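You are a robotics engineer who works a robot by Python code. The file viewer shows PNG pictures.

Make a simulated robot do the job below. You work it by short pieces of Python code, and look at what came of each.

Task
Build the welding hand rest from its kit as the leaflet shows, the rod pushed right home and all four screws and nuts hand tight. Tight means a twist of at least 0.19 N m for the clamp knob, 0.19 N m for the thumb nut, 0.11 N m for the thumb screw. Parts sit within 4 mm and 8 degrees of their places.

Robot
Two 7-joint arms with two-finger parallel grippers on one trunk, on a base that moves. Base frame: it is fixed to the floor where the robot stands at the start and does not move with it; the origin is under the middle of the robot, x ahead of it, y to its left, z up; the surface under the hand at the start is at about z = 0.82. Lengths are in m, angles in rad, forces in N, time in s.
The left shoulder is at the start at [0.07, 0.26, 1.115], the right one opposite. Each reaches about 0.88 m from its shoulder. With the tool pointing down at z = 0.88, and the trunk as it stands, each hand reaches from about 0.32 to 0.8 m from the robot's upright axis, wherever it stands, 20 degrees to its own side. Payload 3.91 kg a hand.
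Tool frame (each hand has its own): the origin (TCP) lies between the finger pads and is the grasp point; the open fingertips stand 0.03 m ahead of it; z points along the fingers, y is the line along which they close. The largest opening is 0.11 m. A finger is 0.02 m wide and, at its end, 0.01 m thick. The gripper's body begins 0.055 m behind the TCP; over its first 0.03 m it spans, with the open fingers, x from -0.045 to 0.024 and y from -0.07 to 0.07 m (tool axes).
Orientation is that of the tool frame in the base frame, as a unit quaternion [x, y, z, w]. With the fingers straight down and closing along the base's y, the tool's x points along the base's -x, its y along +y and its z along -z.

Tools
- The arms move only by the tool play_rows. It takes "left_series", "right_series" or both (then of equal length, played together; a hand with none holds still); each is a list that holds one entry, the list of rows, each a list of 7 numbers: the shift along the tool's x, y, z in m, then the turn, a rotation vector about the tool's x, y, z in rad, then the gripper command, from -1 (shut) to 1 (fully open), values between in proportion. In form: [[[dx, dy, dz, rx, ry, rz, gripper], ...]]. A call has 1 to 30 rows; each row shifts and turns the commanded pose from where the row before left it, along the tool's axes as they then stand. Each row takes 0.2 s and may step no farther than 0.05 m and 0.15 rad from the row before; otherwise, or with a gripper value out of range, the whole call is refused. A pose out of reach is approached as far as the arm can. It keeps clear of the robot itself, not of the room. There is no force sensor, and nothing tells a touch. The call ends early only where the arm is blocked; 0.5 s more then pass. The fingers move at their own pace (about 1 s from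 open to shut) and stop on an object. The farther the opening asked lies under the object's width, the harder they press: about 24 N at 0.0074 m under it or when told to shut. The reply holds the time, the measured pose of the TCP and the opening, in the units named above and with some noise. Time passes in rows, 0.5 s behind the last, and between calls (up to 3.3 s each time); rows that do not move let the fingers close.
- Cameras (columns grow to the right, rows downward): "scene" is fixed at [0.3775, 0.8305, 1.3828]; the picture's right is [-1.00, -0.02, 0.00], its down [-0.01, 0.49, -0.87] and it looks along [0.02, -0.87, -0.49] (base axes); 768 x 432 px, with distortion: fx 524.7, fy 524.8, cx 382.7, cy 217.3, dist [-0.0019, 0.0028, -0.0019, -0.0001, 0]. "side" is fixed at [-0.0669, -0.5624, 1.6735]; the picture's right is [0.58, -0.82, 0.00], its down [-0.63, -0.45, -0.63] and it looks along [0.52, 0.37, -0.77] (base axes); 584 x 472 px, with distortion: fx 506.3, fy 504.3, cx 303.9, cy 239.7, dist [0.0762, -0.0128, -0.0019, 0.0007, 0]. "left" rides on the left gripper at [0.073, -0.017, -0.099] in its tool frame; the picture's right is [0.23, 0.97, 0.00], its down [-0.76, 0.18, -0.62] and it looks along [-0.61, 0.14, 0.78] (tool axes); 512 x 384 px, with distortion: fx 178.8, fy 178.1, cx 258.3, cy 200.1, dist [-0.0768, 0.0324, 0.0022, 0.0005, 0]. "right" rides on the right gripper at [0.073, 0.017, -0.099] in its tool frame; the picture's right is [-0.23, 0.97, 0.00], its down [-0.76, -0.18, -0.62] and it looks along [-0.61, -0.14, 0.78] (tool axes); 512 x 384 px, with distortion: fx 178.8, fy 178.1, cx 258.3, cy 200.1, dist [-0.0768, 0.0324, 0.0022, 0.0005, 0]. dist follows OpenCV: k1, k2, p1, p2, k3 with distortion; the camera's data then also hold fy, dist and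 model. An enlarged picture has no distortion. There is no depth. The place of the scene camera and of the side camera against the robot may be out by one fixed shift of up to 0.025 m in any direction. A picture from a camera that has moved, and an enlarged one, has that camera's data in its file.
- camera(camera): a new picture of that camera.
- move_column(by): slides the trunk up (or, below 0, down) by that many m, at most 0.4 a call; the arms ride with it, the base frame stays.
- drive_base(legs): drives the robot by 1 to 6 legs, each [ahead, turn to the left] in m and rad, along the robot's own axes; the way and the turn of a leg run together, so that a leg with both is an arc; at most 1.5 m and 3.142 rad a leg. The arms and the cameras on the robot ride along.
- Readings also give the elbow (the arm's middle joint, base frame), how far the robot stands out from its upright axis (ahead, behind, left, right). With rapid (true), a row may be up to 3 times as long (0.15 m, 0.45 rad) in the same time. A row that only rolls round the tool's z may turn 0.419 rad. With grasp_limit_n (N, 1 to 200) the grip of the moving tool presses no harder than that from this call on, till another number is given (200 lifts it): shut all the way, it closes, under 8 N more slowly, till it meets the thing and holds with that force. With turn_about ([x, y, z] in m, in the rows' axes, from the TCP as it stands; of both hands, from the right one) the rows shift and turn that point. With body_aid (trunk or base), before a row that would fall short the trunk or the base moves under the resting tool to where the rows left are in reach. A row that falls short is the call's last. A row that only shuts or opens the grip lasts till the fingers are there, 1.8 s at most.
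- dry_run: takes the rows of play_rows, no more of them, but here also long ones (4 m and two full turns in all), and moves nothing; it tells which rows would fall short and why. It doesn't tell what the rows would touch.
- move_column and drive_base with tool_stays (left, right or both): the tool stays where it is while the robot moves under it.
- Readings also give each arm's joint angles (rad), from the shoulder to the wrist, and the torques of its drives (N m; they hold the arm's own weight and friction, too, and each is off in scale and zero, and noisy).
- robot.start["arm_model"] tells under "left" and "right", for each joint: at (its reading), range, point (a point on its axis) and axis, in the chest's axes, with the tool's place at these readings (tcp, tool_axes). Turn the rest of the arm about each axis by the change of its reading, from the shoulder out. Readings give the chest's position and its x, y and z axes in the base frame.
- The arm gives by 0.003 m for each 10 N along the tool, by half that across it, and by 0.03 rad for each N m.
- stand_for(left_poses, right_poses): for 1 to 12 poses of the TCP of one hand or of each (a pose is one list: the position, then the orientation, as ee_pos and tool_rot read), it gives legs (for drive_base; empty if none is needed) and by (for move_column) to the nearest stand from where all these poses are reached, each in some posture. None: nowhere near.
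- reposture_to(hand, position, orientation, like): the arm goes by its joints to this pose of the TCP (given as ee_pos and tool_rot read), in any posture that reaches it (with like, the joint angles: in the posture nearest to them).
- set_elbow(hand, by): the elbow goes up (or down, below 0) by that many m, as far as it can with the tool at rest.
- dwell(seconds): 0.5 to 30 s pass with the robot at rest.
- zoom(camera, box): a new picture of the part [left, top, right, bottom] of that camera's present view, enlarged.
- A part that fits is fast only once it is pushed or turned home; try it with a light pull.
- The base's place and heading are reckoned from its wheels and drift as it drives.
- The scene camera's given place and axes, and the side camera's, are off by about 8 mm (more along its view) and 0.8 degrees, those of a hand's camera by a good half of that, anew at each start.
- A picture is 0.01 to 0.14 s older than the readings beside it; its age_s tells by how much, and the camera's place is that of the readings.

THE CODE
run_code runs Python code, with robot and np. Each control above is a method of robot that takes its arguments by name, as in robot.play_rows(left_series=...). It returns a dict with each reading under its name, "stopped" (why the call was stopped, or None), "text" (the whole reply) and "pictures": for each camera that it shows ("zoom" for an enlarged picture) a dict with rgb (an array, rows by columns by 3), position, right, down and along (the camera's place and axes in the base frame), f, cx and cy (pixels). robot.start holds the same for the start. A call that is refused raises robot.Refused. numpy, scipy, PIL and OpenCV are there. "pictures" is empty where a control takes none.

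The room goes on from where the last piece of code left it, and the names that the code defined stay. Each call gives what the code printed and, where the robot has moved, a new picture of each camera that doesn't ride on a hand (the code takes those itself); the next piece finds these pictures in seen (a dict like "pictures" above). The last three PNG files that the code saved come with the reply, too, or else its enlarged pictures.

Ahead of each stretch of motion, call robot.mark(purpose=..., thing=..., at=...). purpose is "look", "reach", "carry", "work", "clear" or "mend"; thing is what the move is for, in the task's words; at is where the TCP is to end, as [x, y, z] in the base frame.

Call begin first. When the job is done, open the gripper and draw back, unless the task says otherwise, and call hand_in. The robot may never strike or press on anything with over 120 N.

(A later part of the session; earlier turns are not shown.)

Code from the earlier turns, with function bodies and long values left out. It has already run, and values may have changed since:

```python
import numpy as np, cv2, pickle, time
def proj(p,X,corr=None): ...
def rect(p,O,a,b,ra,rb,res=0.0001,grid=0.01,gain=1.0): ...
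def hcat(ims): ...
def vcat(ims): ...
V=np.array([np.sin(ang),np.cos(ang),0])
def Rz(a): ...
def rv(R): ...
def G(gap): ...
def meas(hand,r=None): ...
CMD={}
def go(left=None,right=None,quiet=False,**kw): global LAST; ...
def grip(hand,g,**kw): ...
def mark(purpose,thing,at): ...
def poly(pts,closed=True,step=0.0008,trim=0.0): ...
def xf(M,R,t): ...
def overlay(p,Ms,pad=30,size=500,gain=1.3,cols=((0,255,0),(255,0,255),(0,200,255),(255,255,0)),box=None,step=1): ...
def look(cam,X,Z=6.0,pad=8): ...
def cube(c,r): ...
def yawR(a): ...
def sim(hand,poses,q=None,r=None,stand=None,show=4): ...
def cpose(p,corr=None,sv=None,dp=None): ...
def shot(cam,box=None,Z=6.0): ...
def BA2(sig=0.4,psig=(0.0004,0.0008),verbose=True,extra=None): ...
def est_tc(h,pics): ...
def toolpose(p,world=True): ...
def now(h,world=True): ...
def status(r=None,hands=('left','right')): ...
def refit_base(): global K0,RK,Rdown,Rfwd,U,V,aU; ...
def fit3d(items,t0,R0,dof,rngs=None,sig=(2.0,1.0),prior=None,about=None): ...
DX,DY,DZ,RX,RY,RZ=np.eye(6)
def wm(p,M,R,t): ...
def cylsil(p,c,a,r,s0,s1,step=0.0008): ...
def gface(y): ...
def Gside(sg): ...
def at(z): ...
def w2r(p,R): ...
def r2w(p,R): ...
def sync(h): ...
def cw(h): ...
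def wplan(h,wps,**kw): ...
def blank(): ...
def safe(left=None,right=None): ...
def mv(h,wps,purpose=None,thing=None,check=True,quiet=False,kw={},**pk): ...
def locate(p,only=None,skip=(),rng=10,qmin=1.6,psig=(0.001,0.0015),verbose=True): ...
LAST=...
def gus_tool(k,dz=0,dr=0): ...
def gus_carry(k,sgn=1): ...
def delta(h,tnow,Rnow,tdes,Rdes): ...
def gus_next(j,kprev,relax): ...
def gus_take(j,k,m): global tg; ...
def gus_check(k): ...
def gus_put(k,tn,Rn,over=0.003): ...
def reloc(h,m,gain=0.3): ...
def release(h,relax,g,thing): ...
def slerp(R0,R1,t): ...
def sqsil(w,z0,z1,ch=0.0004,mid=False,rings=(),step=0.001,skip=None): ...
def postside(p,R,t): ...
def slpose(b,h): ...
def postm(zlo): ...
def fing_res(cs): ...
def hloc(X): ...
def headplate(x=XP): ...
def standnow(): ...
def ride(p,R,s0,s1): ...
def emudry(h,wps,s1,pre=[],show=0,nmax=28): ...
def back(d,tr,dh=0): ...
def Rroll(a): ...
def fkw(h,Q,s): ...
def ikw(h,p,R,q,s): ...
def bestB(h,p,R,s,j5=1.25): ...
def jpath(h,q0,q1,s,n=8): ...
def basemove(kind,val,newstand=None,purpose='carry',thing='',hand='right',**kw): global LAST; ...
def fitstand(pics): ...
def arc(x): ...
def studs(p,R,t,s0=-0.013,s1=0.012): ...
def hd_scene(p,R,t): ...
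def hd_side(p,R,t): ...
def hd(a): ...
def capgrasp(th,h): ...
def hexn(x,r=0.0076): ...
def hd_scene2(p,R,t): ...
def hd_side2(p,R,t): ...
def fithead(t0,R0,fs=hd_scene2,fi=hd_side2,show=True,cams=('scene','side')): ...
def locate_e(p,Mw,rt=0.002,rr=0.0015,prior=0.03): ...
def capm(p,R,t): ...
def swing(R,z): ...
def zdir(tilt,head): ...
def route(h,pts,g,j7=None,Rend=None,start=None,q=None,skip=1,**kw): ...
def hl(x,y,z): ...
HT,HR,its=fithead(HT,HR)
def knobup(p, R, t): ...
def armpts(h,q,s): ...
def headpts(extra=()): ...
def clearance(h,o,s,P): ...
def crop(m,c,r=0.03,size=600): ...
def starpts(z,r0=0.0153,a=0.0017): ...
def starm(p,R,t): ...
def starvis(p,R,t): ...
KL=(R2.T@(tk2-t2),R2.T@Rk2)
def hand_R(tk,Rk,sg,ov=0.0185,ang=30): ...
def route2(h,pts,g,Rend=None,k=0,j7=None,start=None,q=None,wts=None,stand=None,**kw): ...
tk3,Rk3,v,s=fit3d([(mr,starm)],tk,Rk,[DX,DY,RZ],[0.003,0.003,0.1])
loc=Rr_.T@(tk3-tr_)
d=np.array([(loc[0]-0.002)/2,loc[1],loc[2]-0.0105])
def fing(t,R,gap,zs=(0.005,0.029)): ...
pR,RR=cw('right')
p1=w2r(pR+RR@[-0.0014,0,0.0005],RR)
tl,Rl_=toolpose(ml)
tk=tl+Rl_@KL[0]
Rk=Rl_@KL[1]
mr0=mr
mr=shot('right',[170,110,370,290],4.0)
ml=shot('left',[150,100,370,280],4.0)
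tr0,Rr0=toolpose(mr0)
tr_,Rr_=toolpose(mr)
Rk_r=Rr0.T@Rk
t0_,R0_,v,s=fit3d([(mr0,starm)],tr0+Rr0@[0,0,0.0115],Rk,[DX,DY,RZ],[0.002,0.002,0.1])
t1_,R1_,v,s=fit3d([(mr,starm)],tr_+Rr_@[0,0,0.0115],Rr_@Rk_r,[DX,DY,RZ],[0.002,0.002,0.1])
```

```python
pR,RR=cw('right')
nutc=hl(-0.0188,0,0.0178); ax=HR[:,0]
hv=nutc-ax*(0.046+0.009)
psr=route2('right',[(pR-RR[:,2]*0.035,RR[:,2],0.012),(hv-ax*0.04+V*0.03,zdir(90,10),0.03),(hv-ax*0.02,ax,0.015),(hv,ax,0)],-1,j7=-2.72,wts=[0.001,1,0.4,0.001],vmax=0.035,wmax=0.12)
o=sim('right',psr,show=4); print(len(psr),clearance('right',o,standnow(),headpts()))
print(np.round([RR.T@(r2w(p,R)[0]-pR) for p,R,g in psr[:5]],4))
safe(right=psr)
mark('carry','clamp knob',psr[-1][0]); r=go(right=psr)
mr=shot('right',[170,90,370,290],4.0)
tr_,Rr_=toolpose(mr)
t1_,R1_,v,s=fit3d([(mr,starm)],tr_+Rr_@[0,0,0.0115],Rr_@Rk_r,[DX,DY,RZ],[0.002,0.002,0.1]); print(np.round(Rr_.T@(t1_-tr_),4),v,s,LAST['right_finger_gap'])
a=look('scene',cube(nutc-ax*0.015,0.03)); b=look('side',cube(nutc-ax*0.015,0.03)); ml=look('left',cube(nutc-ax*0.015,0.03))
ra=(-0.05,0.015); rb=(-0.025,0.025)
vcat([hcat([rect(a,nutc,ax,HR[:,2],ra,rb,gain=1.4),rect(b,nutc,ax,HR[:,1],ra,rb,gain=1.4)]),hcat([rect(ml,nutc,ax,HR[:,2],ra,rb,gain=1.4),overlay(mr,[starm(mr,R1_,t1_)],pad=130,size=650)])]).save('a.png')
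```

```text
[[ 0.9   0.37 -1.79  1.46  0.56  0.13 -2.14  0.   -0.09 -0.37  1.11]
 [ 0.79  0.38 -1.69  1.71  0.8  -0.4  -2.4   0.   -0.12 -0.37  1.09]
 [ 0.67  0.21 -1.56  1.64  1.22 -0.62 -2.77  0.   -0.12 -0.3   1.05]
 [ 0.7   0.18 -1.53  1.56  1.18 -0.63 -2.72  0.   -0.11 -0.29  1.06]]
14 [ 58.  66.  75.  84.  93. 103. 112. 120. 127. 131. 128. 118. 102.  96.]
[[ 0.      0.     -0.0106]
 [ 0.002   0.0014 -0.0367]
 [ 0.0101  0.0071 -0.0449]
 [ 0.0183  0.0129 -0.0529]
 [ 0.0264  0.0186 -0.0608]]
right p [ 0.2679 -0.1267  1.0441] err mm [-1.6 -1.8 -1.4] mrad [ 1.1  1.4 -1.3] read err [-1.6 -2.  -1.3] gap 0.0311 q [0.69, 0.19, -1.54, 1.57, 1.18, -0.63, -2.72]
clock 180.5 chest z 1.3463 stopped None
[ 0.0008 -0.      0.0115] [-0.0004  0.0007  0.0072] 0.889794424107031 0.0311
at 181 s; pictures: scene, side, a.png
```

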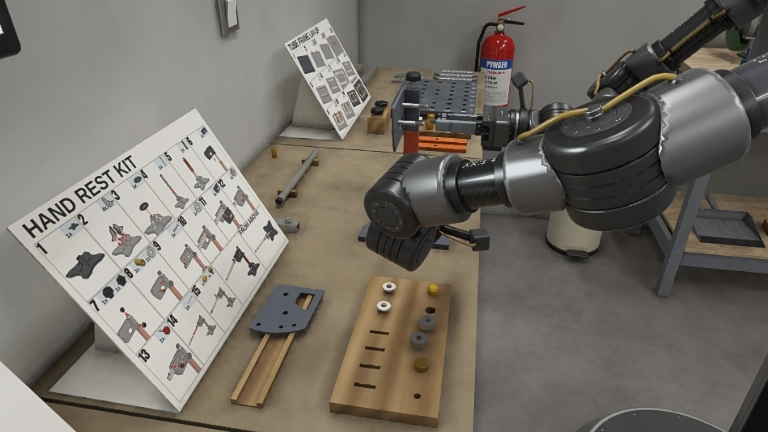

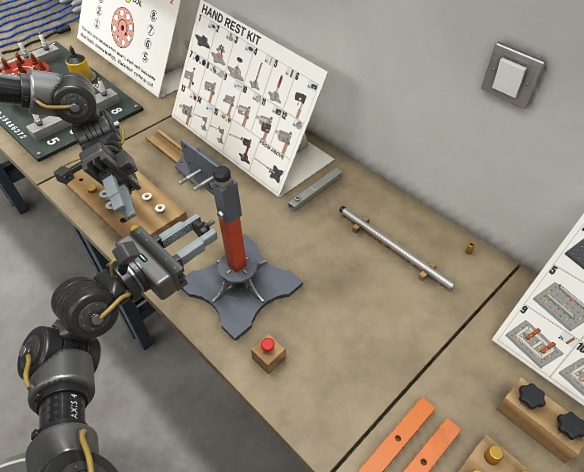

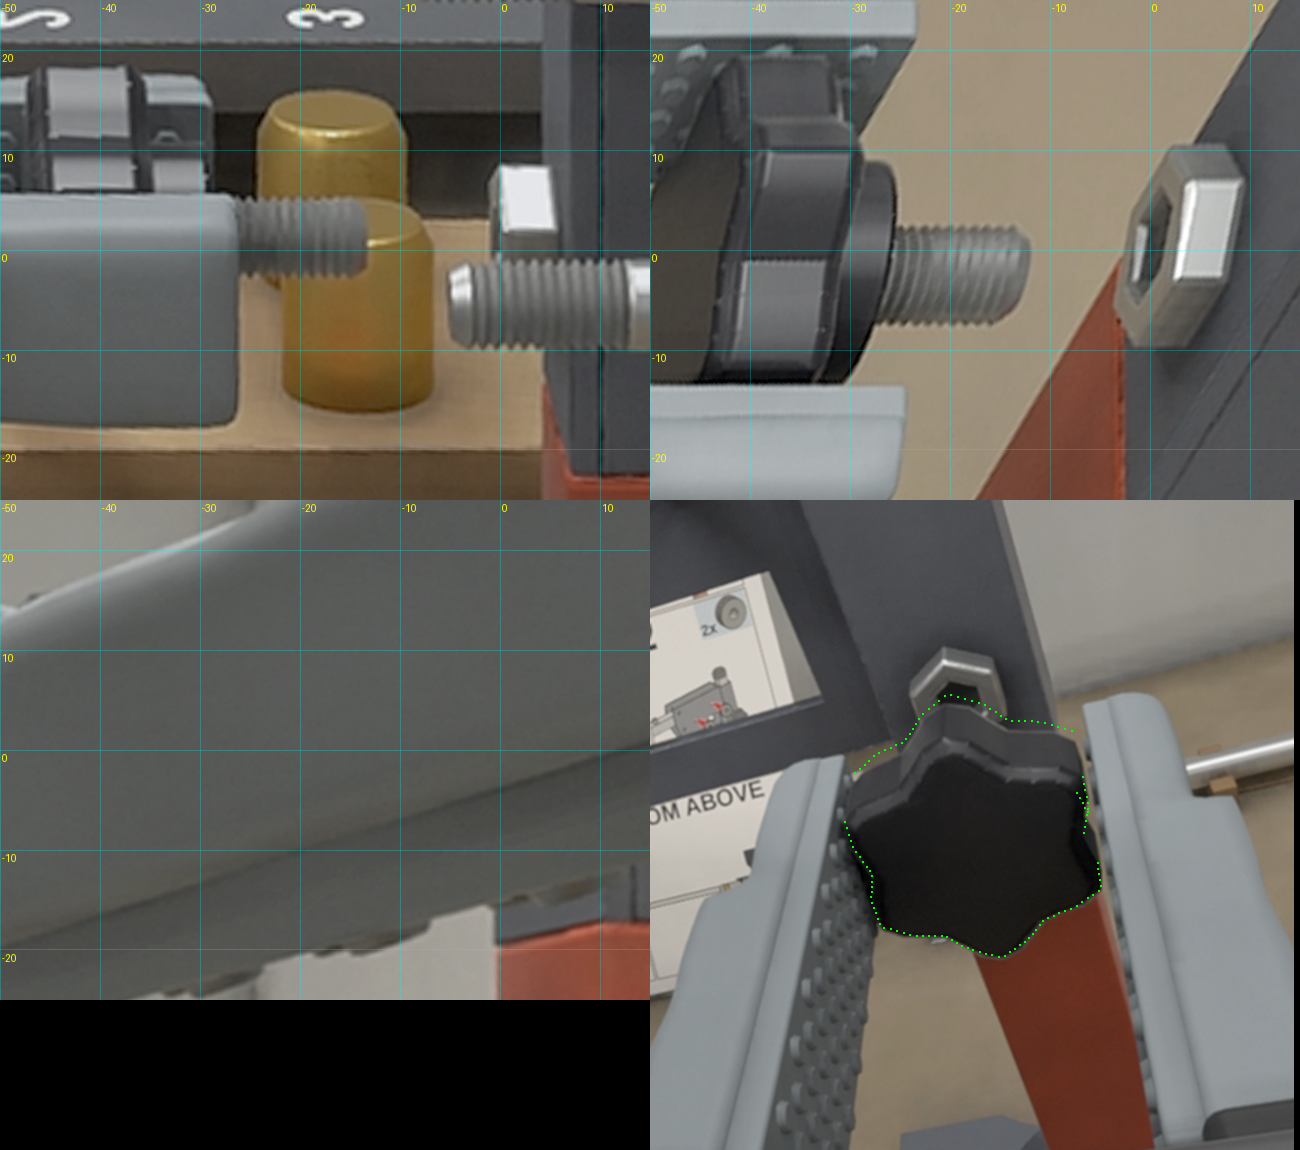

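```python
def starm(p,R,t,r0=0.0150,a=0.0016,th=0.012):
    c=R.T@(cpose(p)[1]-t); out=[]
    P0=starpts(0.001,r0,a); P1=starpts(th-0.001,r0,a)
    near,far=(P0,P1) if c[2]<0.006 else (P1,P0)
    for i in range(24):
        j=(i+1)%24; n=np.cross(P0[j]-P0[i],[0,0,1]); vis=n@(c-P0[i])>0
        out.append(poly([far[i],far[j]],closed=False) if vis else poly([near[i],near[j]],closed=False))
    return xf(np.concatenate(out),R,t)
for r0 in(0.0144,0.0147,0.015,0.0153):
    f=lambda p,R,t: starm(p,R,t,r0,0.0016)
    t1_,R1_,v,s=fit3d([(mr,f)],tr_+Rr_@[0.001,0,0.0089],Rr_@Rk_r,[DX,DY,RZ],[0.002,0.002,0.1]); print(r0,np.round(Rr_.T@(t1_-tr_),4),round(s,3))
Rax=np.stack([HR[:,1],HR[:,2],HR[:,0]],1)   # x=head y, y=head z, z=along the axis
def stem(p,R,t): return cylsil(p,t,R[:,2],0.0039,-0.012,-0.002,0.0003)
ts,Rs_,v,s=fit3d([(a,stem),(b,stem)],nutc+Rax@[-0.0027,0,-0.013],Rax,[DX,DY],[0.002,0.002]); print('stem',np.round(Rax.T@(ts-nutc),4),s)
print(hexn(0)[:3],hexn(0).shape)
def nutm(p,R,t):
    th=np.radians(90+60*np.arange(6)); P=np.stack([0.0076*np.cos(th),0.0076*np.sin(th),0*th],1); c=R.T@(cpose(p)[1]-t); out=[]
    uv=proj(p,t+P@R.T); ex=proj(p,t+R[:,2]*0.001)-proj(p,t); n=np.array([-ex[1],ex[0]]); k=uv@n
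    for i in ([np.argmax(k),np.argmin(k)] if p['cam']=='side' else [np.argmax(P[:,1])]): out.append(poly([P[i]+[0,0,0.001],P[i]+[0,0,0.005]],closed=False,step=0.0003))
    return xf(np.concatenate(out),R,t)
tn,_,v,s=fit3d([(a,nutm),(b,nutm)],nutc,Rax,[DX,DY],[0.0015,0.0015]); print('nut',np.round(Rax.T@(tn-nutc),4),s)
print('tcp',np.round(Rax.T@(tr_-nutc),4),np.round(Rax.T@Rr_,3))
HT2,HR2,its=fithead(HT,HR); print(np.round(Rax.T@(HT2+HR2@[-0.0188,0,0.0178]-nutc),4),rv(HR.T@HR2))
hcat([overlay(a,[stem(a,Rs_,ts),nutm(a,Rax,tn)],pad=30,size=700),overlay(b,[stem(b,Rs_,ts),nutm(b,Rax,tn)],pad=30,size=700)]).save('a.png')
```

```text
0.0144 [0.0016 0.0008 0.0089] 0.844
0.0147 [0.0018 0.0003 0.0089] 0.983
0.015 [0.0018 0.0002 0.0089] 0.941
0.0153 [0.0025 0.     0.0089] 0.892
stem [-0.0027  0.0003 -0.013 ] 1.0687044204861158
[[ 0.      0.0002  0.0253  0.      0.866  -0.5   ]
 [ 0.      0.0005  0.0251  0.      0.866  -0.5   ]
 [ 0.      0.0009  0.0249  0.      0.866  -0.5   ]] (110, 6)
nut [-0.0001  0.0008  0.    ] 1.374700980567213
tcp [-0.002  -0.0014 -0.0563] [[-0.063 -0.998 -0.001]
 [ 0.998 -0.063 -0.002]
 [ 0.001 -0.001  1.   ]]
head [  0.41   1.03 195.95] [-7.8  2.5 -0.2] 1.01
[ 0.0001  0.     -0.    ] [ 0.0004  0.0006 -0.0001]
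at 181 s; pictures: a.png
```

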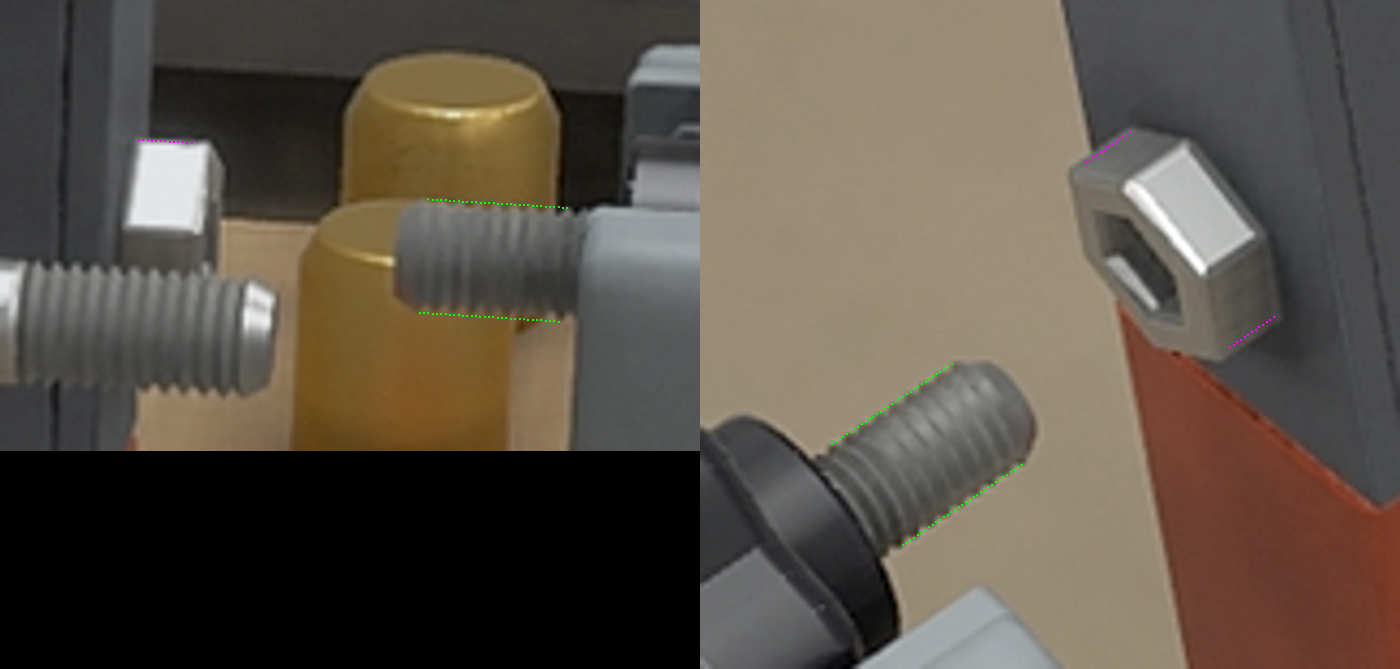

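```python
nutc=tn-Rax[:,1]*0.0001
pR,RR=cw('right')
d=Rax@[0.0026,0.0004,0.011]
mv('right',[(pR+Rax@[0.0026,0.0004,0.005],RR,None,0.003),(pR+d,RR,None)],'carry','clamp knob',vmax=0.008,acc=0.006)
def knoblook(x0=-0.002,fit=True):
    global a,b
    a=look('scene',cube(nutc-ax*0.015,0.025)); b=look('side',cube(nutc-ax*0.015,0.025))
    if fit:
        ts,Rs_,v,s=fit3d([(a,stem),(b,stem)],nutc+Rax@[0,0,x0],Rax,[DX,DY],[0.002,0.002]); print('stem',np.round(Rax.T@(ts-nutc),4),round(s,2))
        tn,_,v,s=fit3d([(a,nutm),(b,nutm)],nutc,Rax,[DX,DY],[0.0015,0.0015]); print('nut',np.round(Rax.T@(tn-nutc),4),round(s,2))
    ra=(-0.04,0.012); rb=(-0.02,0.02)
    return hcat([rect(a,nutc,ax,HR[:,2],ra,rb,gain=1.4,res=0.00007,grid=0.005),rect(b,nutc,ax,HR[:,1],ra,rb,gain=1.4,res=0.00007,grid=0.005)])
knoblook().save('a.png'); print(np.round(LAST['right_joint torques'],2))
```

```text
right p [ 0.2779 -0.1249  1.0451] err mm [-2.9 -0.7 -0.7] mrad [ 2.  -0.9  1.4] read err [-2.9  0.9  0.4] gap 0.0311 q [0.7, 0.18, -1.53, 1.53, 1.15, -0.63, -2.68]
clock 181.6 chest z 1.3463 stopped None
stem [ 0.0008  0.0006 -0.002 ] 1.13
nut [-0.      0.0001  0.    ] 1.38
[22.33 -3.62  5.77  3.44  0.72  1.33  0.11]
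at 182 s; pictures: scene, side, a.png
```

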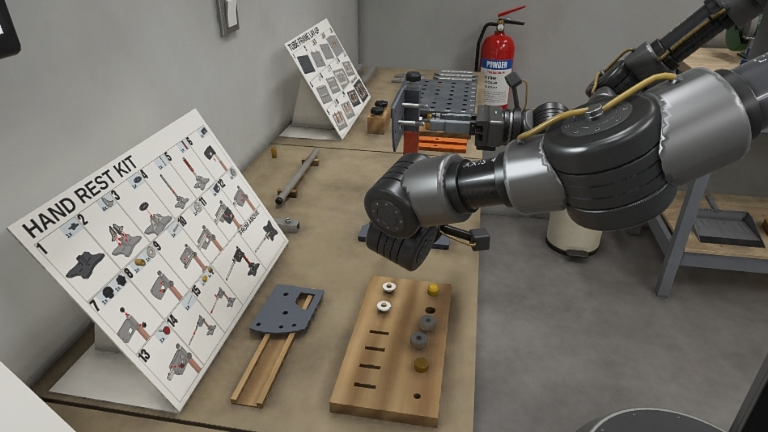

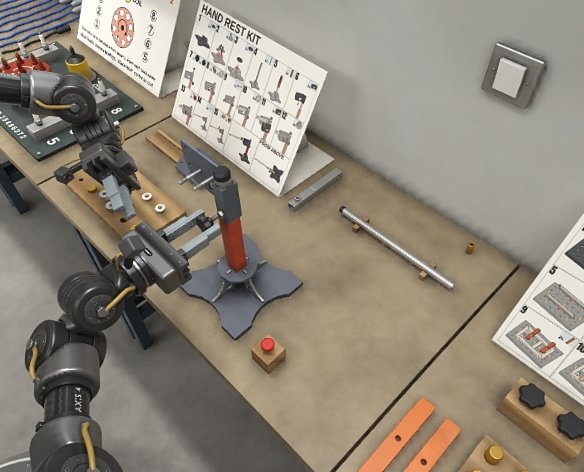

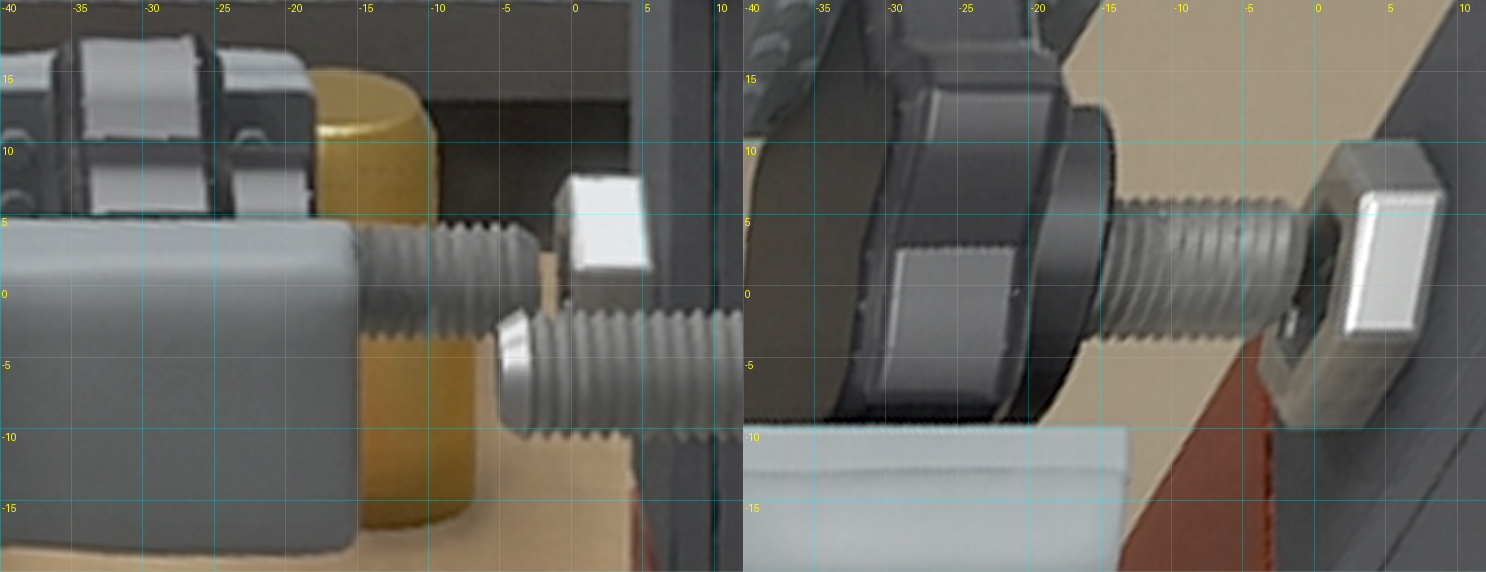

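```python
pR,RR=cw('right')
mv('right',[(pR+Rax@[-0.0007,-0.0004,0.001],RR,None,0.001),(pR+Rax@[-0.0007,-0.0004,0.005],RR,None)],'work','clamp knob',vmax=0.003,acc=0.003)
knoblook(0.0).save('a.png'); print(np.round(LAST['right_joint torques'],2))
```

```text
right p [ 0.2827 -0.1277  1.0451] err mm [-2.9 -2.  -0.3] mrad [2.7 1.1 2.3] read err [-3.9 -1.6  0.6] gap 0.0311 q [0.71, 0.18, -1.52, 1.52, 1.14, -0.63, -2.67]
clock 182.7 chest z 1.3463 stopped None
stem [0.0001 0.0003 0.    ] 1.09
nut [-0.0002  0.0002  0.    ] 1.41
[22.59 -3.4   5.78  3.67  0.8   1.26  0.08]
at 183 s; pictures: scene, side, a.png
```

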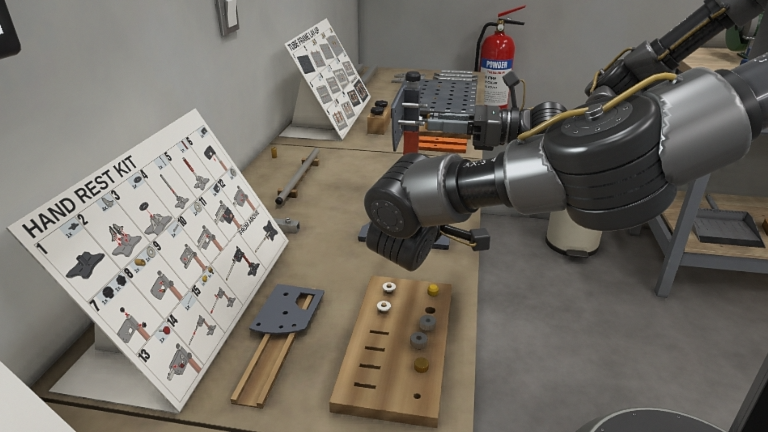

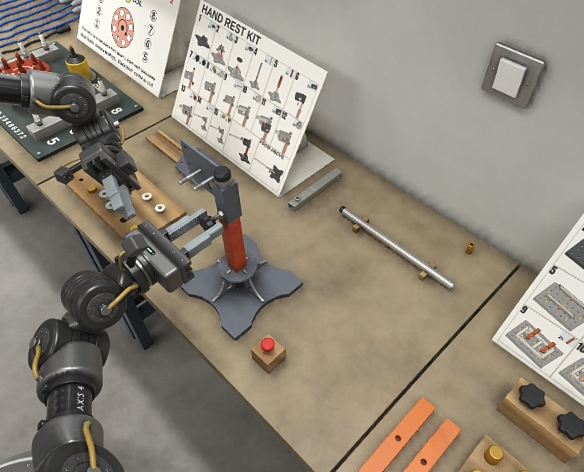

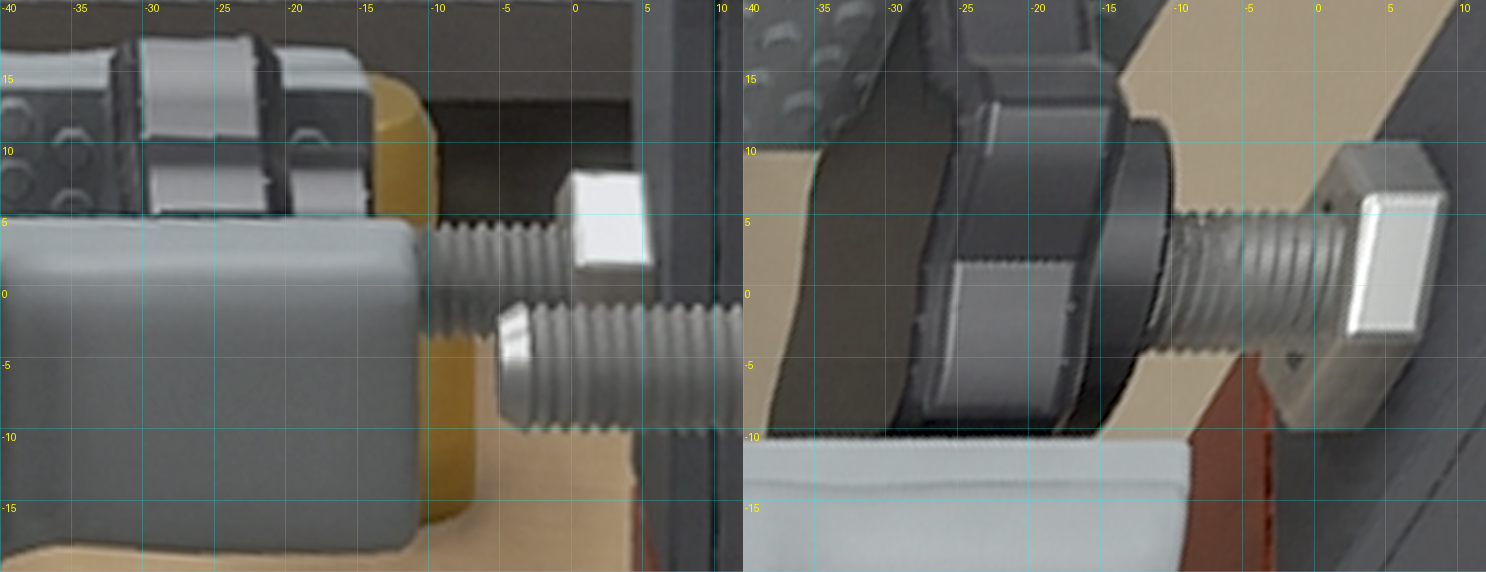

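```python
def helix(h,ang,ecc=(0,0),adv=0.,push=0.,step=0.148,g=None):
    p,R,g0=CMD[h]; g=g0 if g is None else g; n=int(np.ceil(abs(ang)/step)); e=np.array([ecc[0],ecc[1],0]); c=p+R@e; out=[]
    for i in range(1,n+1):
        Ri=R@Rz(ang*i/n); out.append((c-Ri@e+R[:,2]*(adv*i/n+push*min(1,i/3)),Ri,g))
    return out
ps=helix('right',3.14,(0.0017,0.0003),adv=0.0006,push=0.001)
safe(right=ps); mark('work','clamp knob',ps[-1][0]); go(right=ps)
knoblook(0.0).save('a.png'); print(np.round(LAST['right_joint torques'],2))
```

```text
right p [ 0.2837 -0.1282  1.0468] err mm [-3.3 -1.5 -2. ] mrad [ 4.6 -2.7  2.1] read err [-3.6 -1.6 -1. ] gap 0.0311 q [0.3, -0.03, -0.78, 1.6, 0.62, -0.32, 0.06]
clock 187.4 chest z 1.3455 stopped None
stem [-0.001  -0.0001 -0.    ] 0.92
nut [-0.0015  0.0002  0.    ] 1.41
[19.65 -7.52  2.1   6.73  0.26  2.28  0.13]
at 187 s; pictures: scene, side, a.png
```

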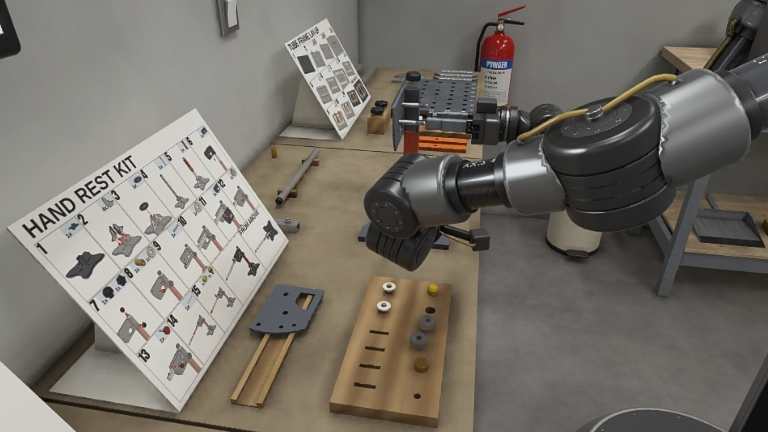

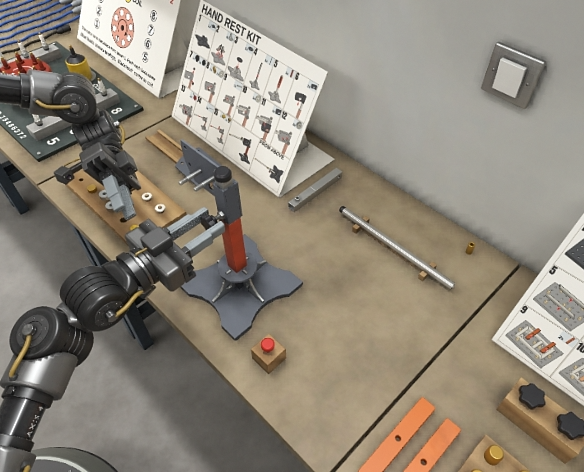

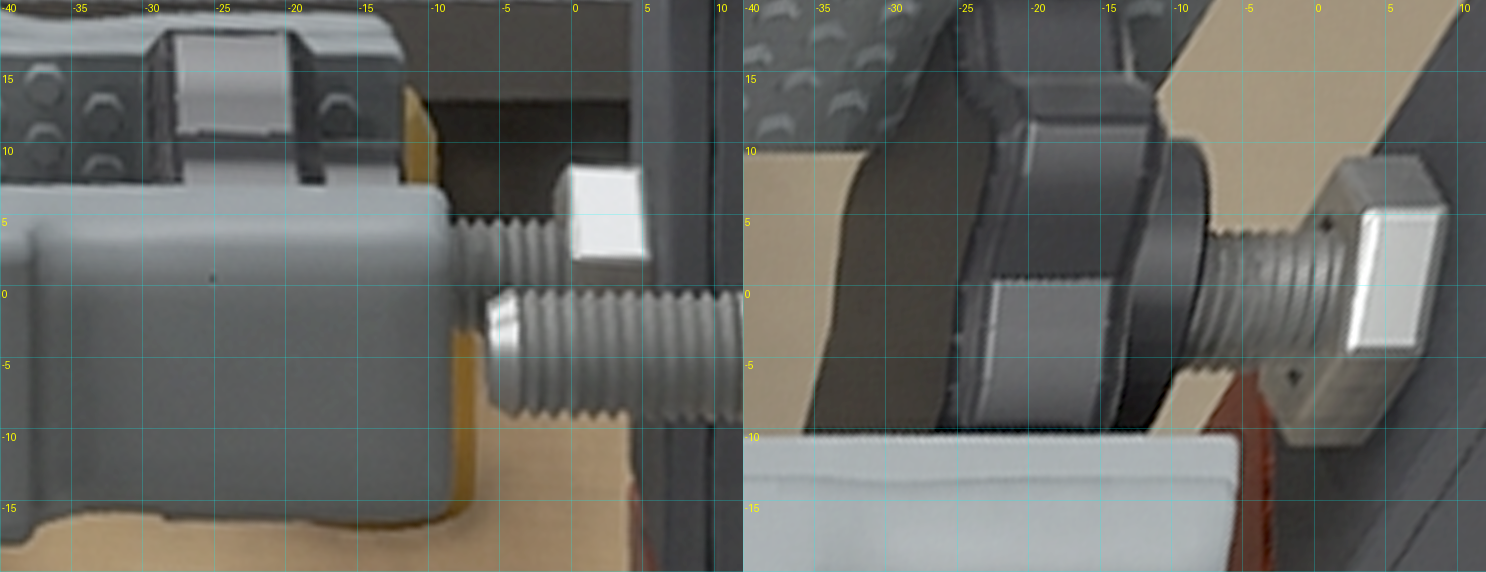

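```python
def shifted(ps,d,n=4):
    d=w2r(d,None)[0]-w2r(np.zeros(3),None)[0]
    return [(p+d*min(1,(i+1)/n),R,g) for i,(p,R,g) in enumerate(ps)]
ps=shifted(helix('right',2.8,(0.0015,-0.0001),adv=0.001),Rax@[0.001,0,0])
safe(right=ps); mark('work','clamp knob',ps[-1][0]); go(right=ps)
knoblook(0.003).save('a.png'); print(np.round(LAST['right_joint torques'],2))
```

```text
right p [ 0.2863 -0.1283  1.0445] err mm [-1.8 -1.9 -1.4] mrad [-0.9  0.6 -0.3] read err [-2.2 -1.7 -0.5] gap 0.0311 q [0.23, -0.13, -0.6, 1.6, 0.47, -0.28, 2.74]
clock 191.5 chest z 1.3445 stopped None
stem [0.0015 0.0007 0.003 ] 0.95
nut [-0.001   0.0002  0.    ] 1.47
[19.68 -9.37  0.3   7.35 -0.16  2.48  0.15]
at 191 s; pictures: scene, side, a.png
```

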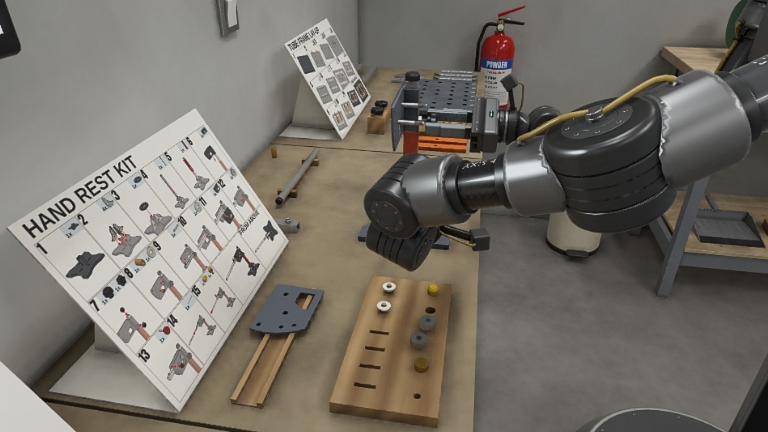

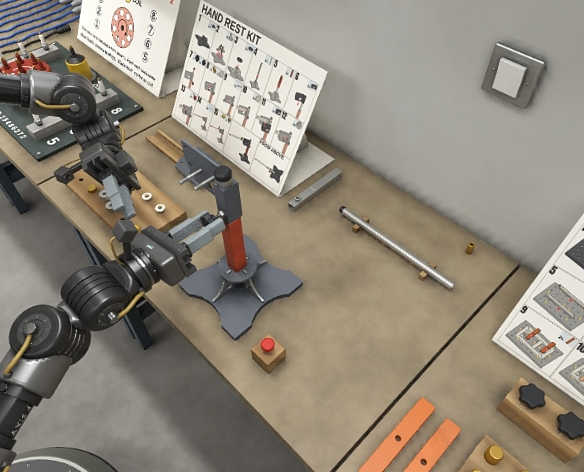

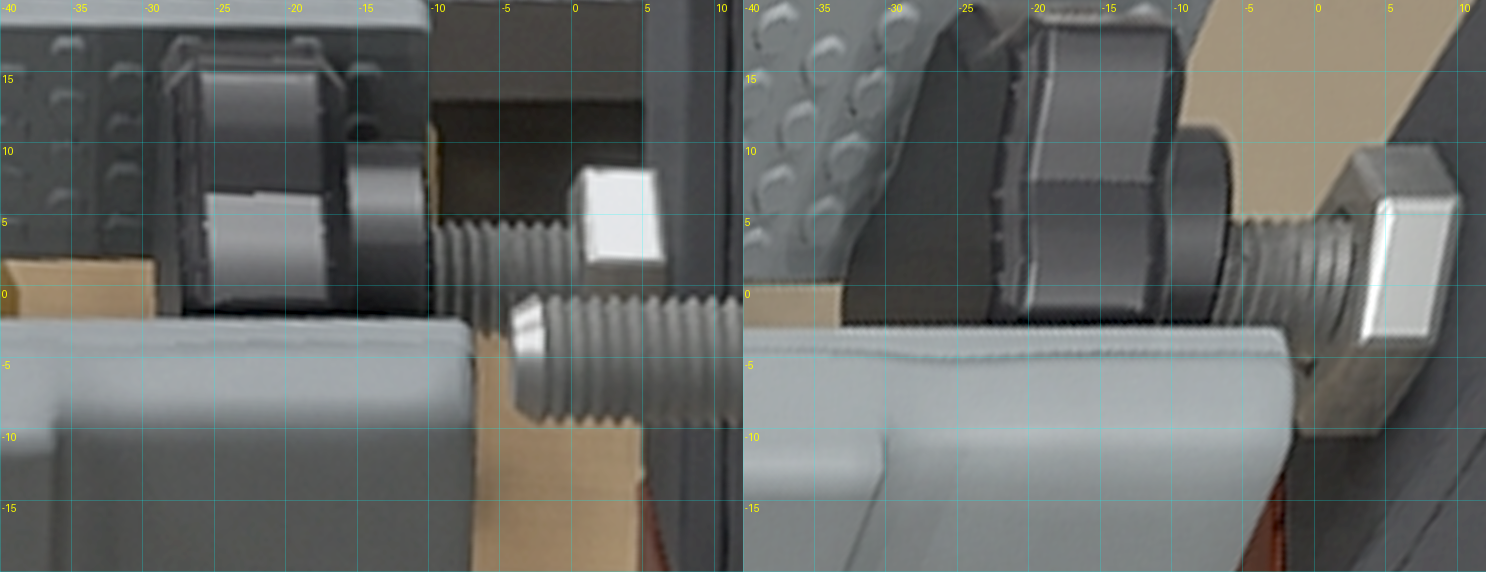

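```python
pR,RR=cw('right')
mv('right',[(pR-ax*0.003,RR,None)],'work','clamp knob',vmax=0.003,acc=0.003)
knoblook(0.003,fit=False).save('a.png'); print(np.round(LAST['right_joint torques'],2))
```

```text
right p [ 0.2835 -0.1285  1.0446] err mm [-1.7 -2.5 -1.3] mrad [-2.6  0.2  1.7] read err [-1.1 -1.5 -0.1] gap 0.0311 q [0.22, -0.13, -0.6, 1.61, 0.47, -0.27, 2.74]
clock 192.3 chest z 1.3445 stopped None
[17.44 -7.48  0.03  7.33  0.03  2.12  0.12]
at 192 s; pictures: scene, side, a.png
```

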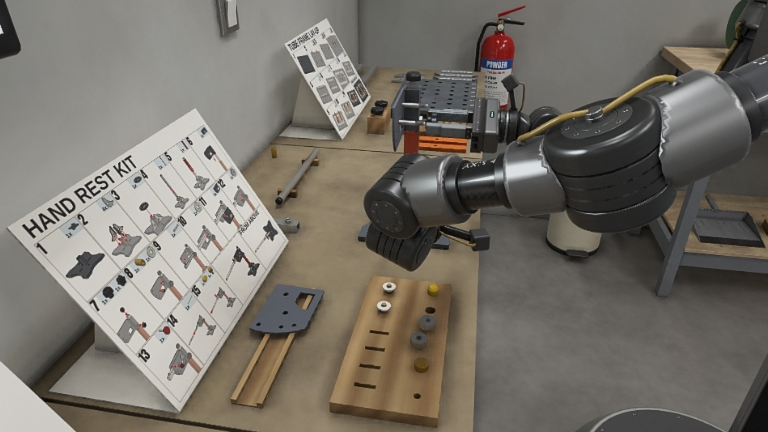

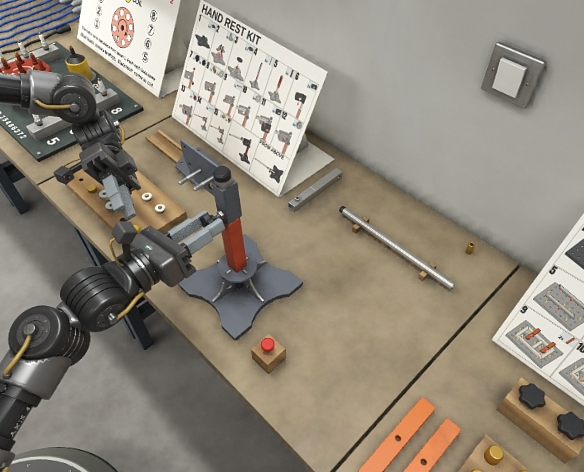

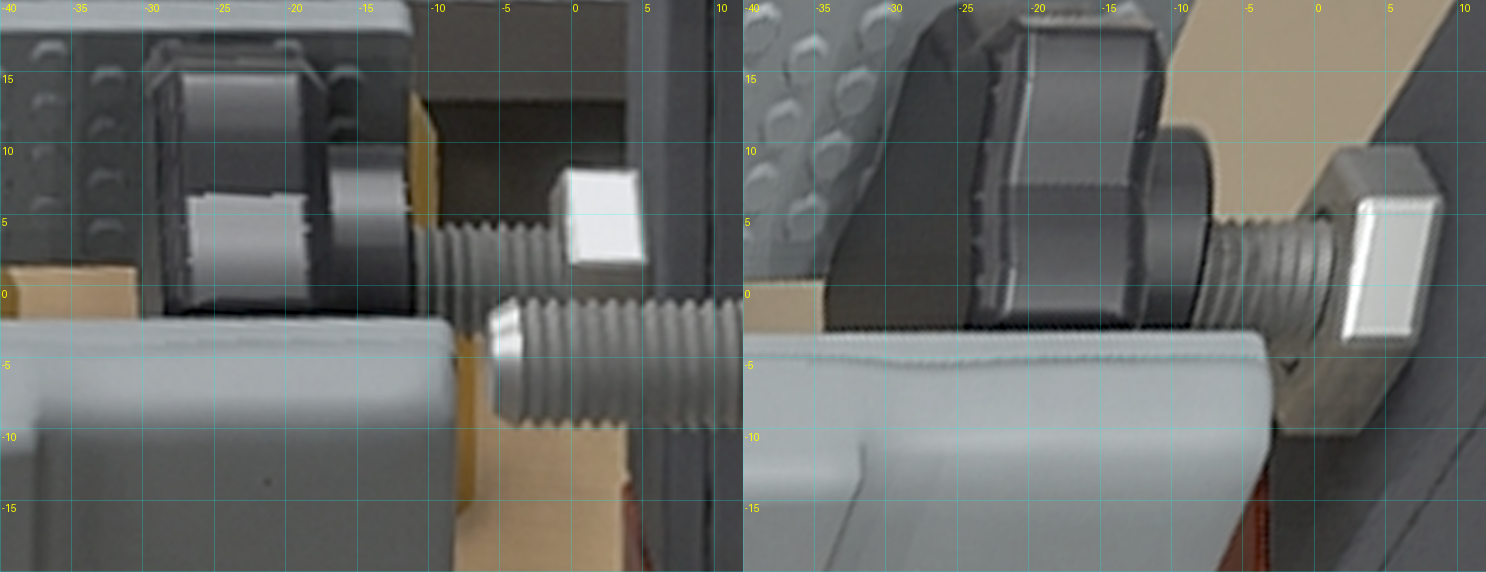

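```python
def rolls(p,R,g,ang,step=0.415):
    n=int(np.ceil(abs(ang)/step-1e-6)); return [(p,R@Rz(ang*(i+1)/n),g) for i in range(n)]
def stroke(h,back_,fwd,gopen,shift=(0,0,0),lim=None,thing=''):
    """open, (shift, tool axes), wind back, shut, turn on"""
    p,R,g=CMD[h]; ps=[(p,R,G(gopen))]
    if np.any(shift): p=p+R@np.asarray(shift,float); ps.append((p,R,G(gopen)))
    ps+=rolls(p,R,G(gopen),-back_); R=ps[-1][1]; ps.append((p,R,-1.)); ps+=rolls(p,R,-1.,fwd) if fwd else []
    safe(**{h:ps}); mark('work',thing,p)
    r=go(**{h:ps},**({} if lim is None else dict(grasp_limit_n=lim))); print(np.round(r[h+'_joint torques'],2)); return r
stroke('right',5.39,5.39,0.043,shift=(0.0015,0,0.0012),lim=12,thing='clamp knob')
knoblook(0.003,fit=False).save('a.png')
```

```text
right p [ 0.2848 -0.1286  1.0474] err mm [-1.5 -2.9  0.1] mrad [-0.3 -0.7  2.7] read err [-2.6 -3.1  0.8] gap 0.031 q [0.24, -0.12, -0.61, 1.61, 0.48, -0.28, 2.75]
clock 199.9 chest z 1.345 stopped None
[16.28 -7.19  0.15  5.64  0.02  1.08  0.17]
at 200 s; pictures: scene, side, a.png
```

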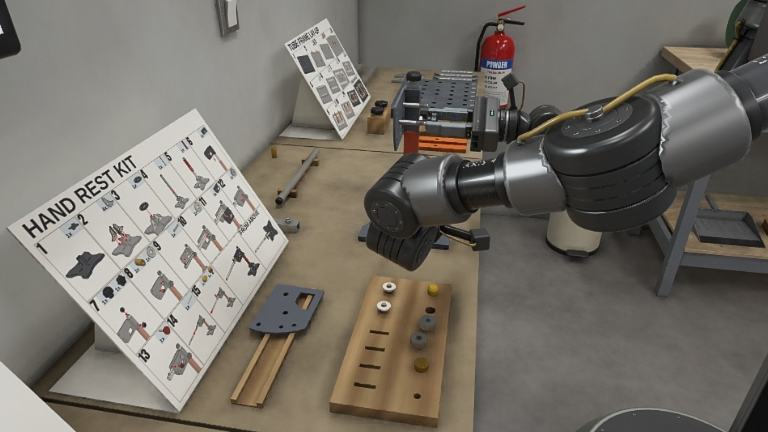

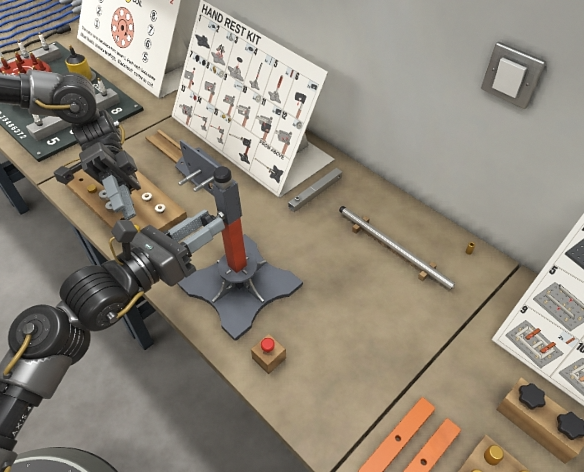

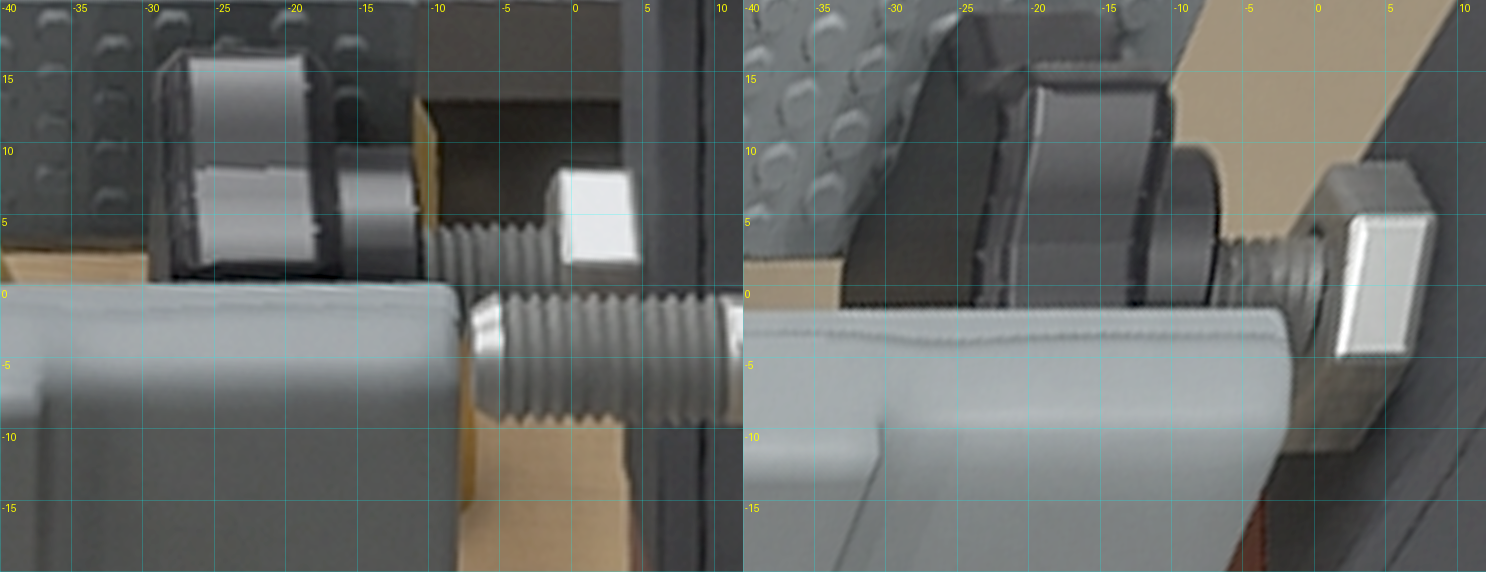

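```python
def tcpoff(h,c):
    t,R=now(h); p2=r2w(*meas(h,LAST))[0]; return Rax.T@((t+p2)/2-c)
o=tcpoff('right',nutc); print(np.round(o,4))
pR,RR=cw('right')
sh=RR.T@(Rax@[-0.7*o[0],-0.7*o[1],0.0012])
stroke('right',5.39,5.39,0.043,shift=sh,thing='clamp knob'); print(np.round(tcpoff('right',nutc),4))
i1=knoblook(0.003,fit=False)
i1.save('a.png')
```

```text
[-0.0013  0.0016 -0.0398]
right p [ 0.2858 -0.1272  1.0458] err mm [-1.9 -2.2 -0.4] mrad [ 0.2 -1.3 -1.2] read err [-1.2 -2.5 -0.1] gap 0.0304 q [0.24, -0.13, -0.61, 1.6, 0.48, -0.28, 2.74]
clock 207.6 chest z 1.3448 stopped None
[17.04 -8.21 -0.53  6.86 -0.09  1.66  0.03]
[ 0.0004 -0.0002 -0.0381]
at 208 s; pictures: scene, side, a.png
```

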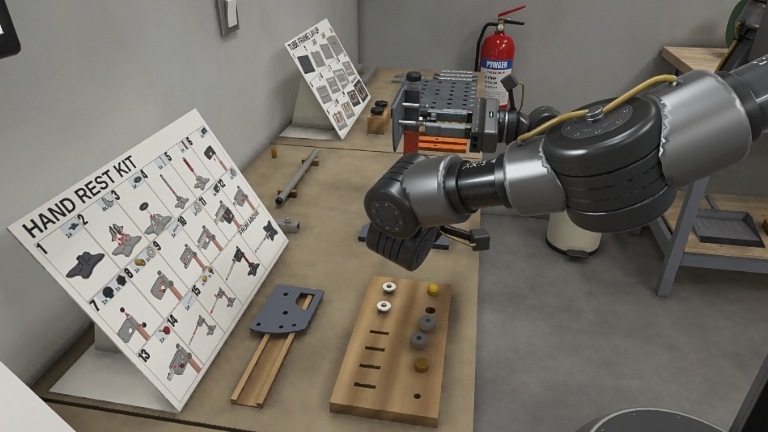

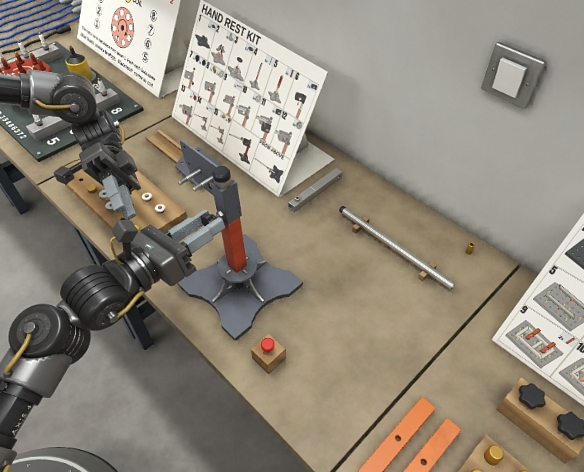

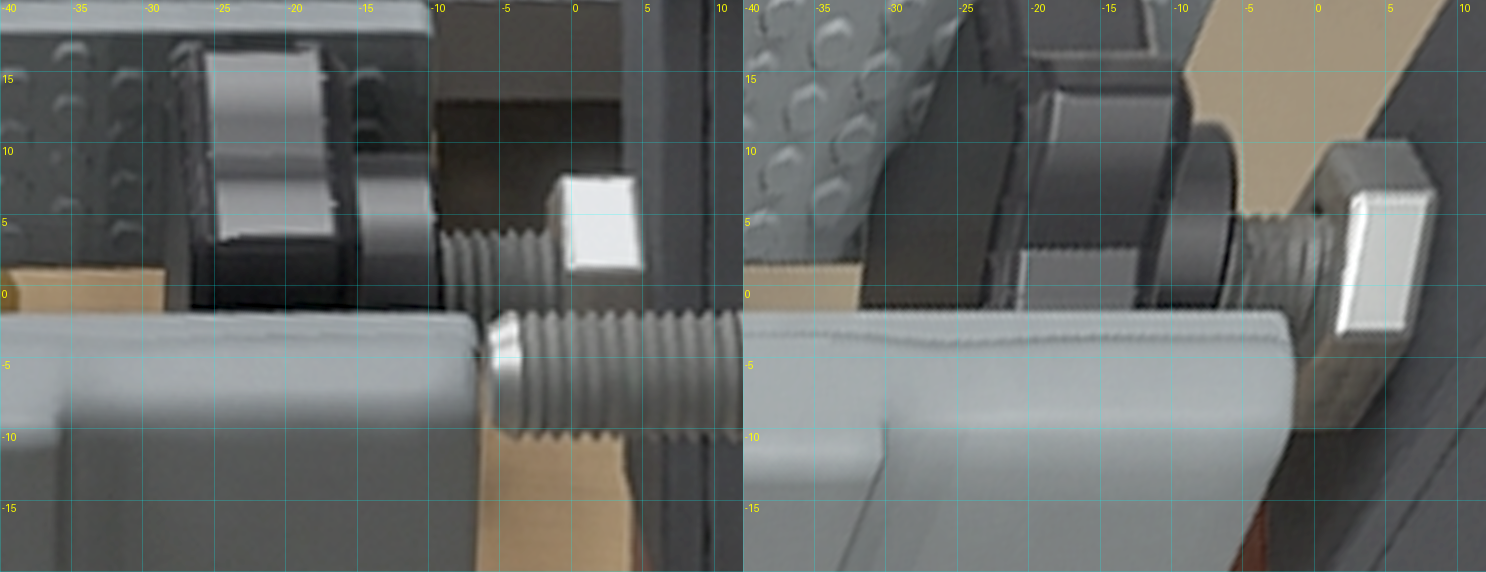

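```python
stroke('right',5.39,5.39,0.043,thing='clamp knob'); print(np.round(tcpoff('right',nutc),4))
i1=knoblook(0.003,fit=False)
i1.save('a.png')
print([robot.camera(camera='right').get('right_joint torques',[None]*7)[6] for i in range(6)])
```

```text
right p [ 0.2855 -0.1265  1.0442] err mm [-2.3 -1.4 -2. ] mrad [ 3.5 -1.2  1.8] read err [-1.7 -2.9 -0.4] gap 0.0314 q [0.23, -0.13, -0.6, 1.6, 0.46, -0.27, 2.74]
clock 215.5 chest z 1.345 stopped None
[17.49 -7.73 -0.12  6.82  0.04  1.75  0.02]
[ 0.0005 -0.0012 -0.0386]
[None, None, None, None, None, None]
at 216 s; pictures: scene, side, a.png
```

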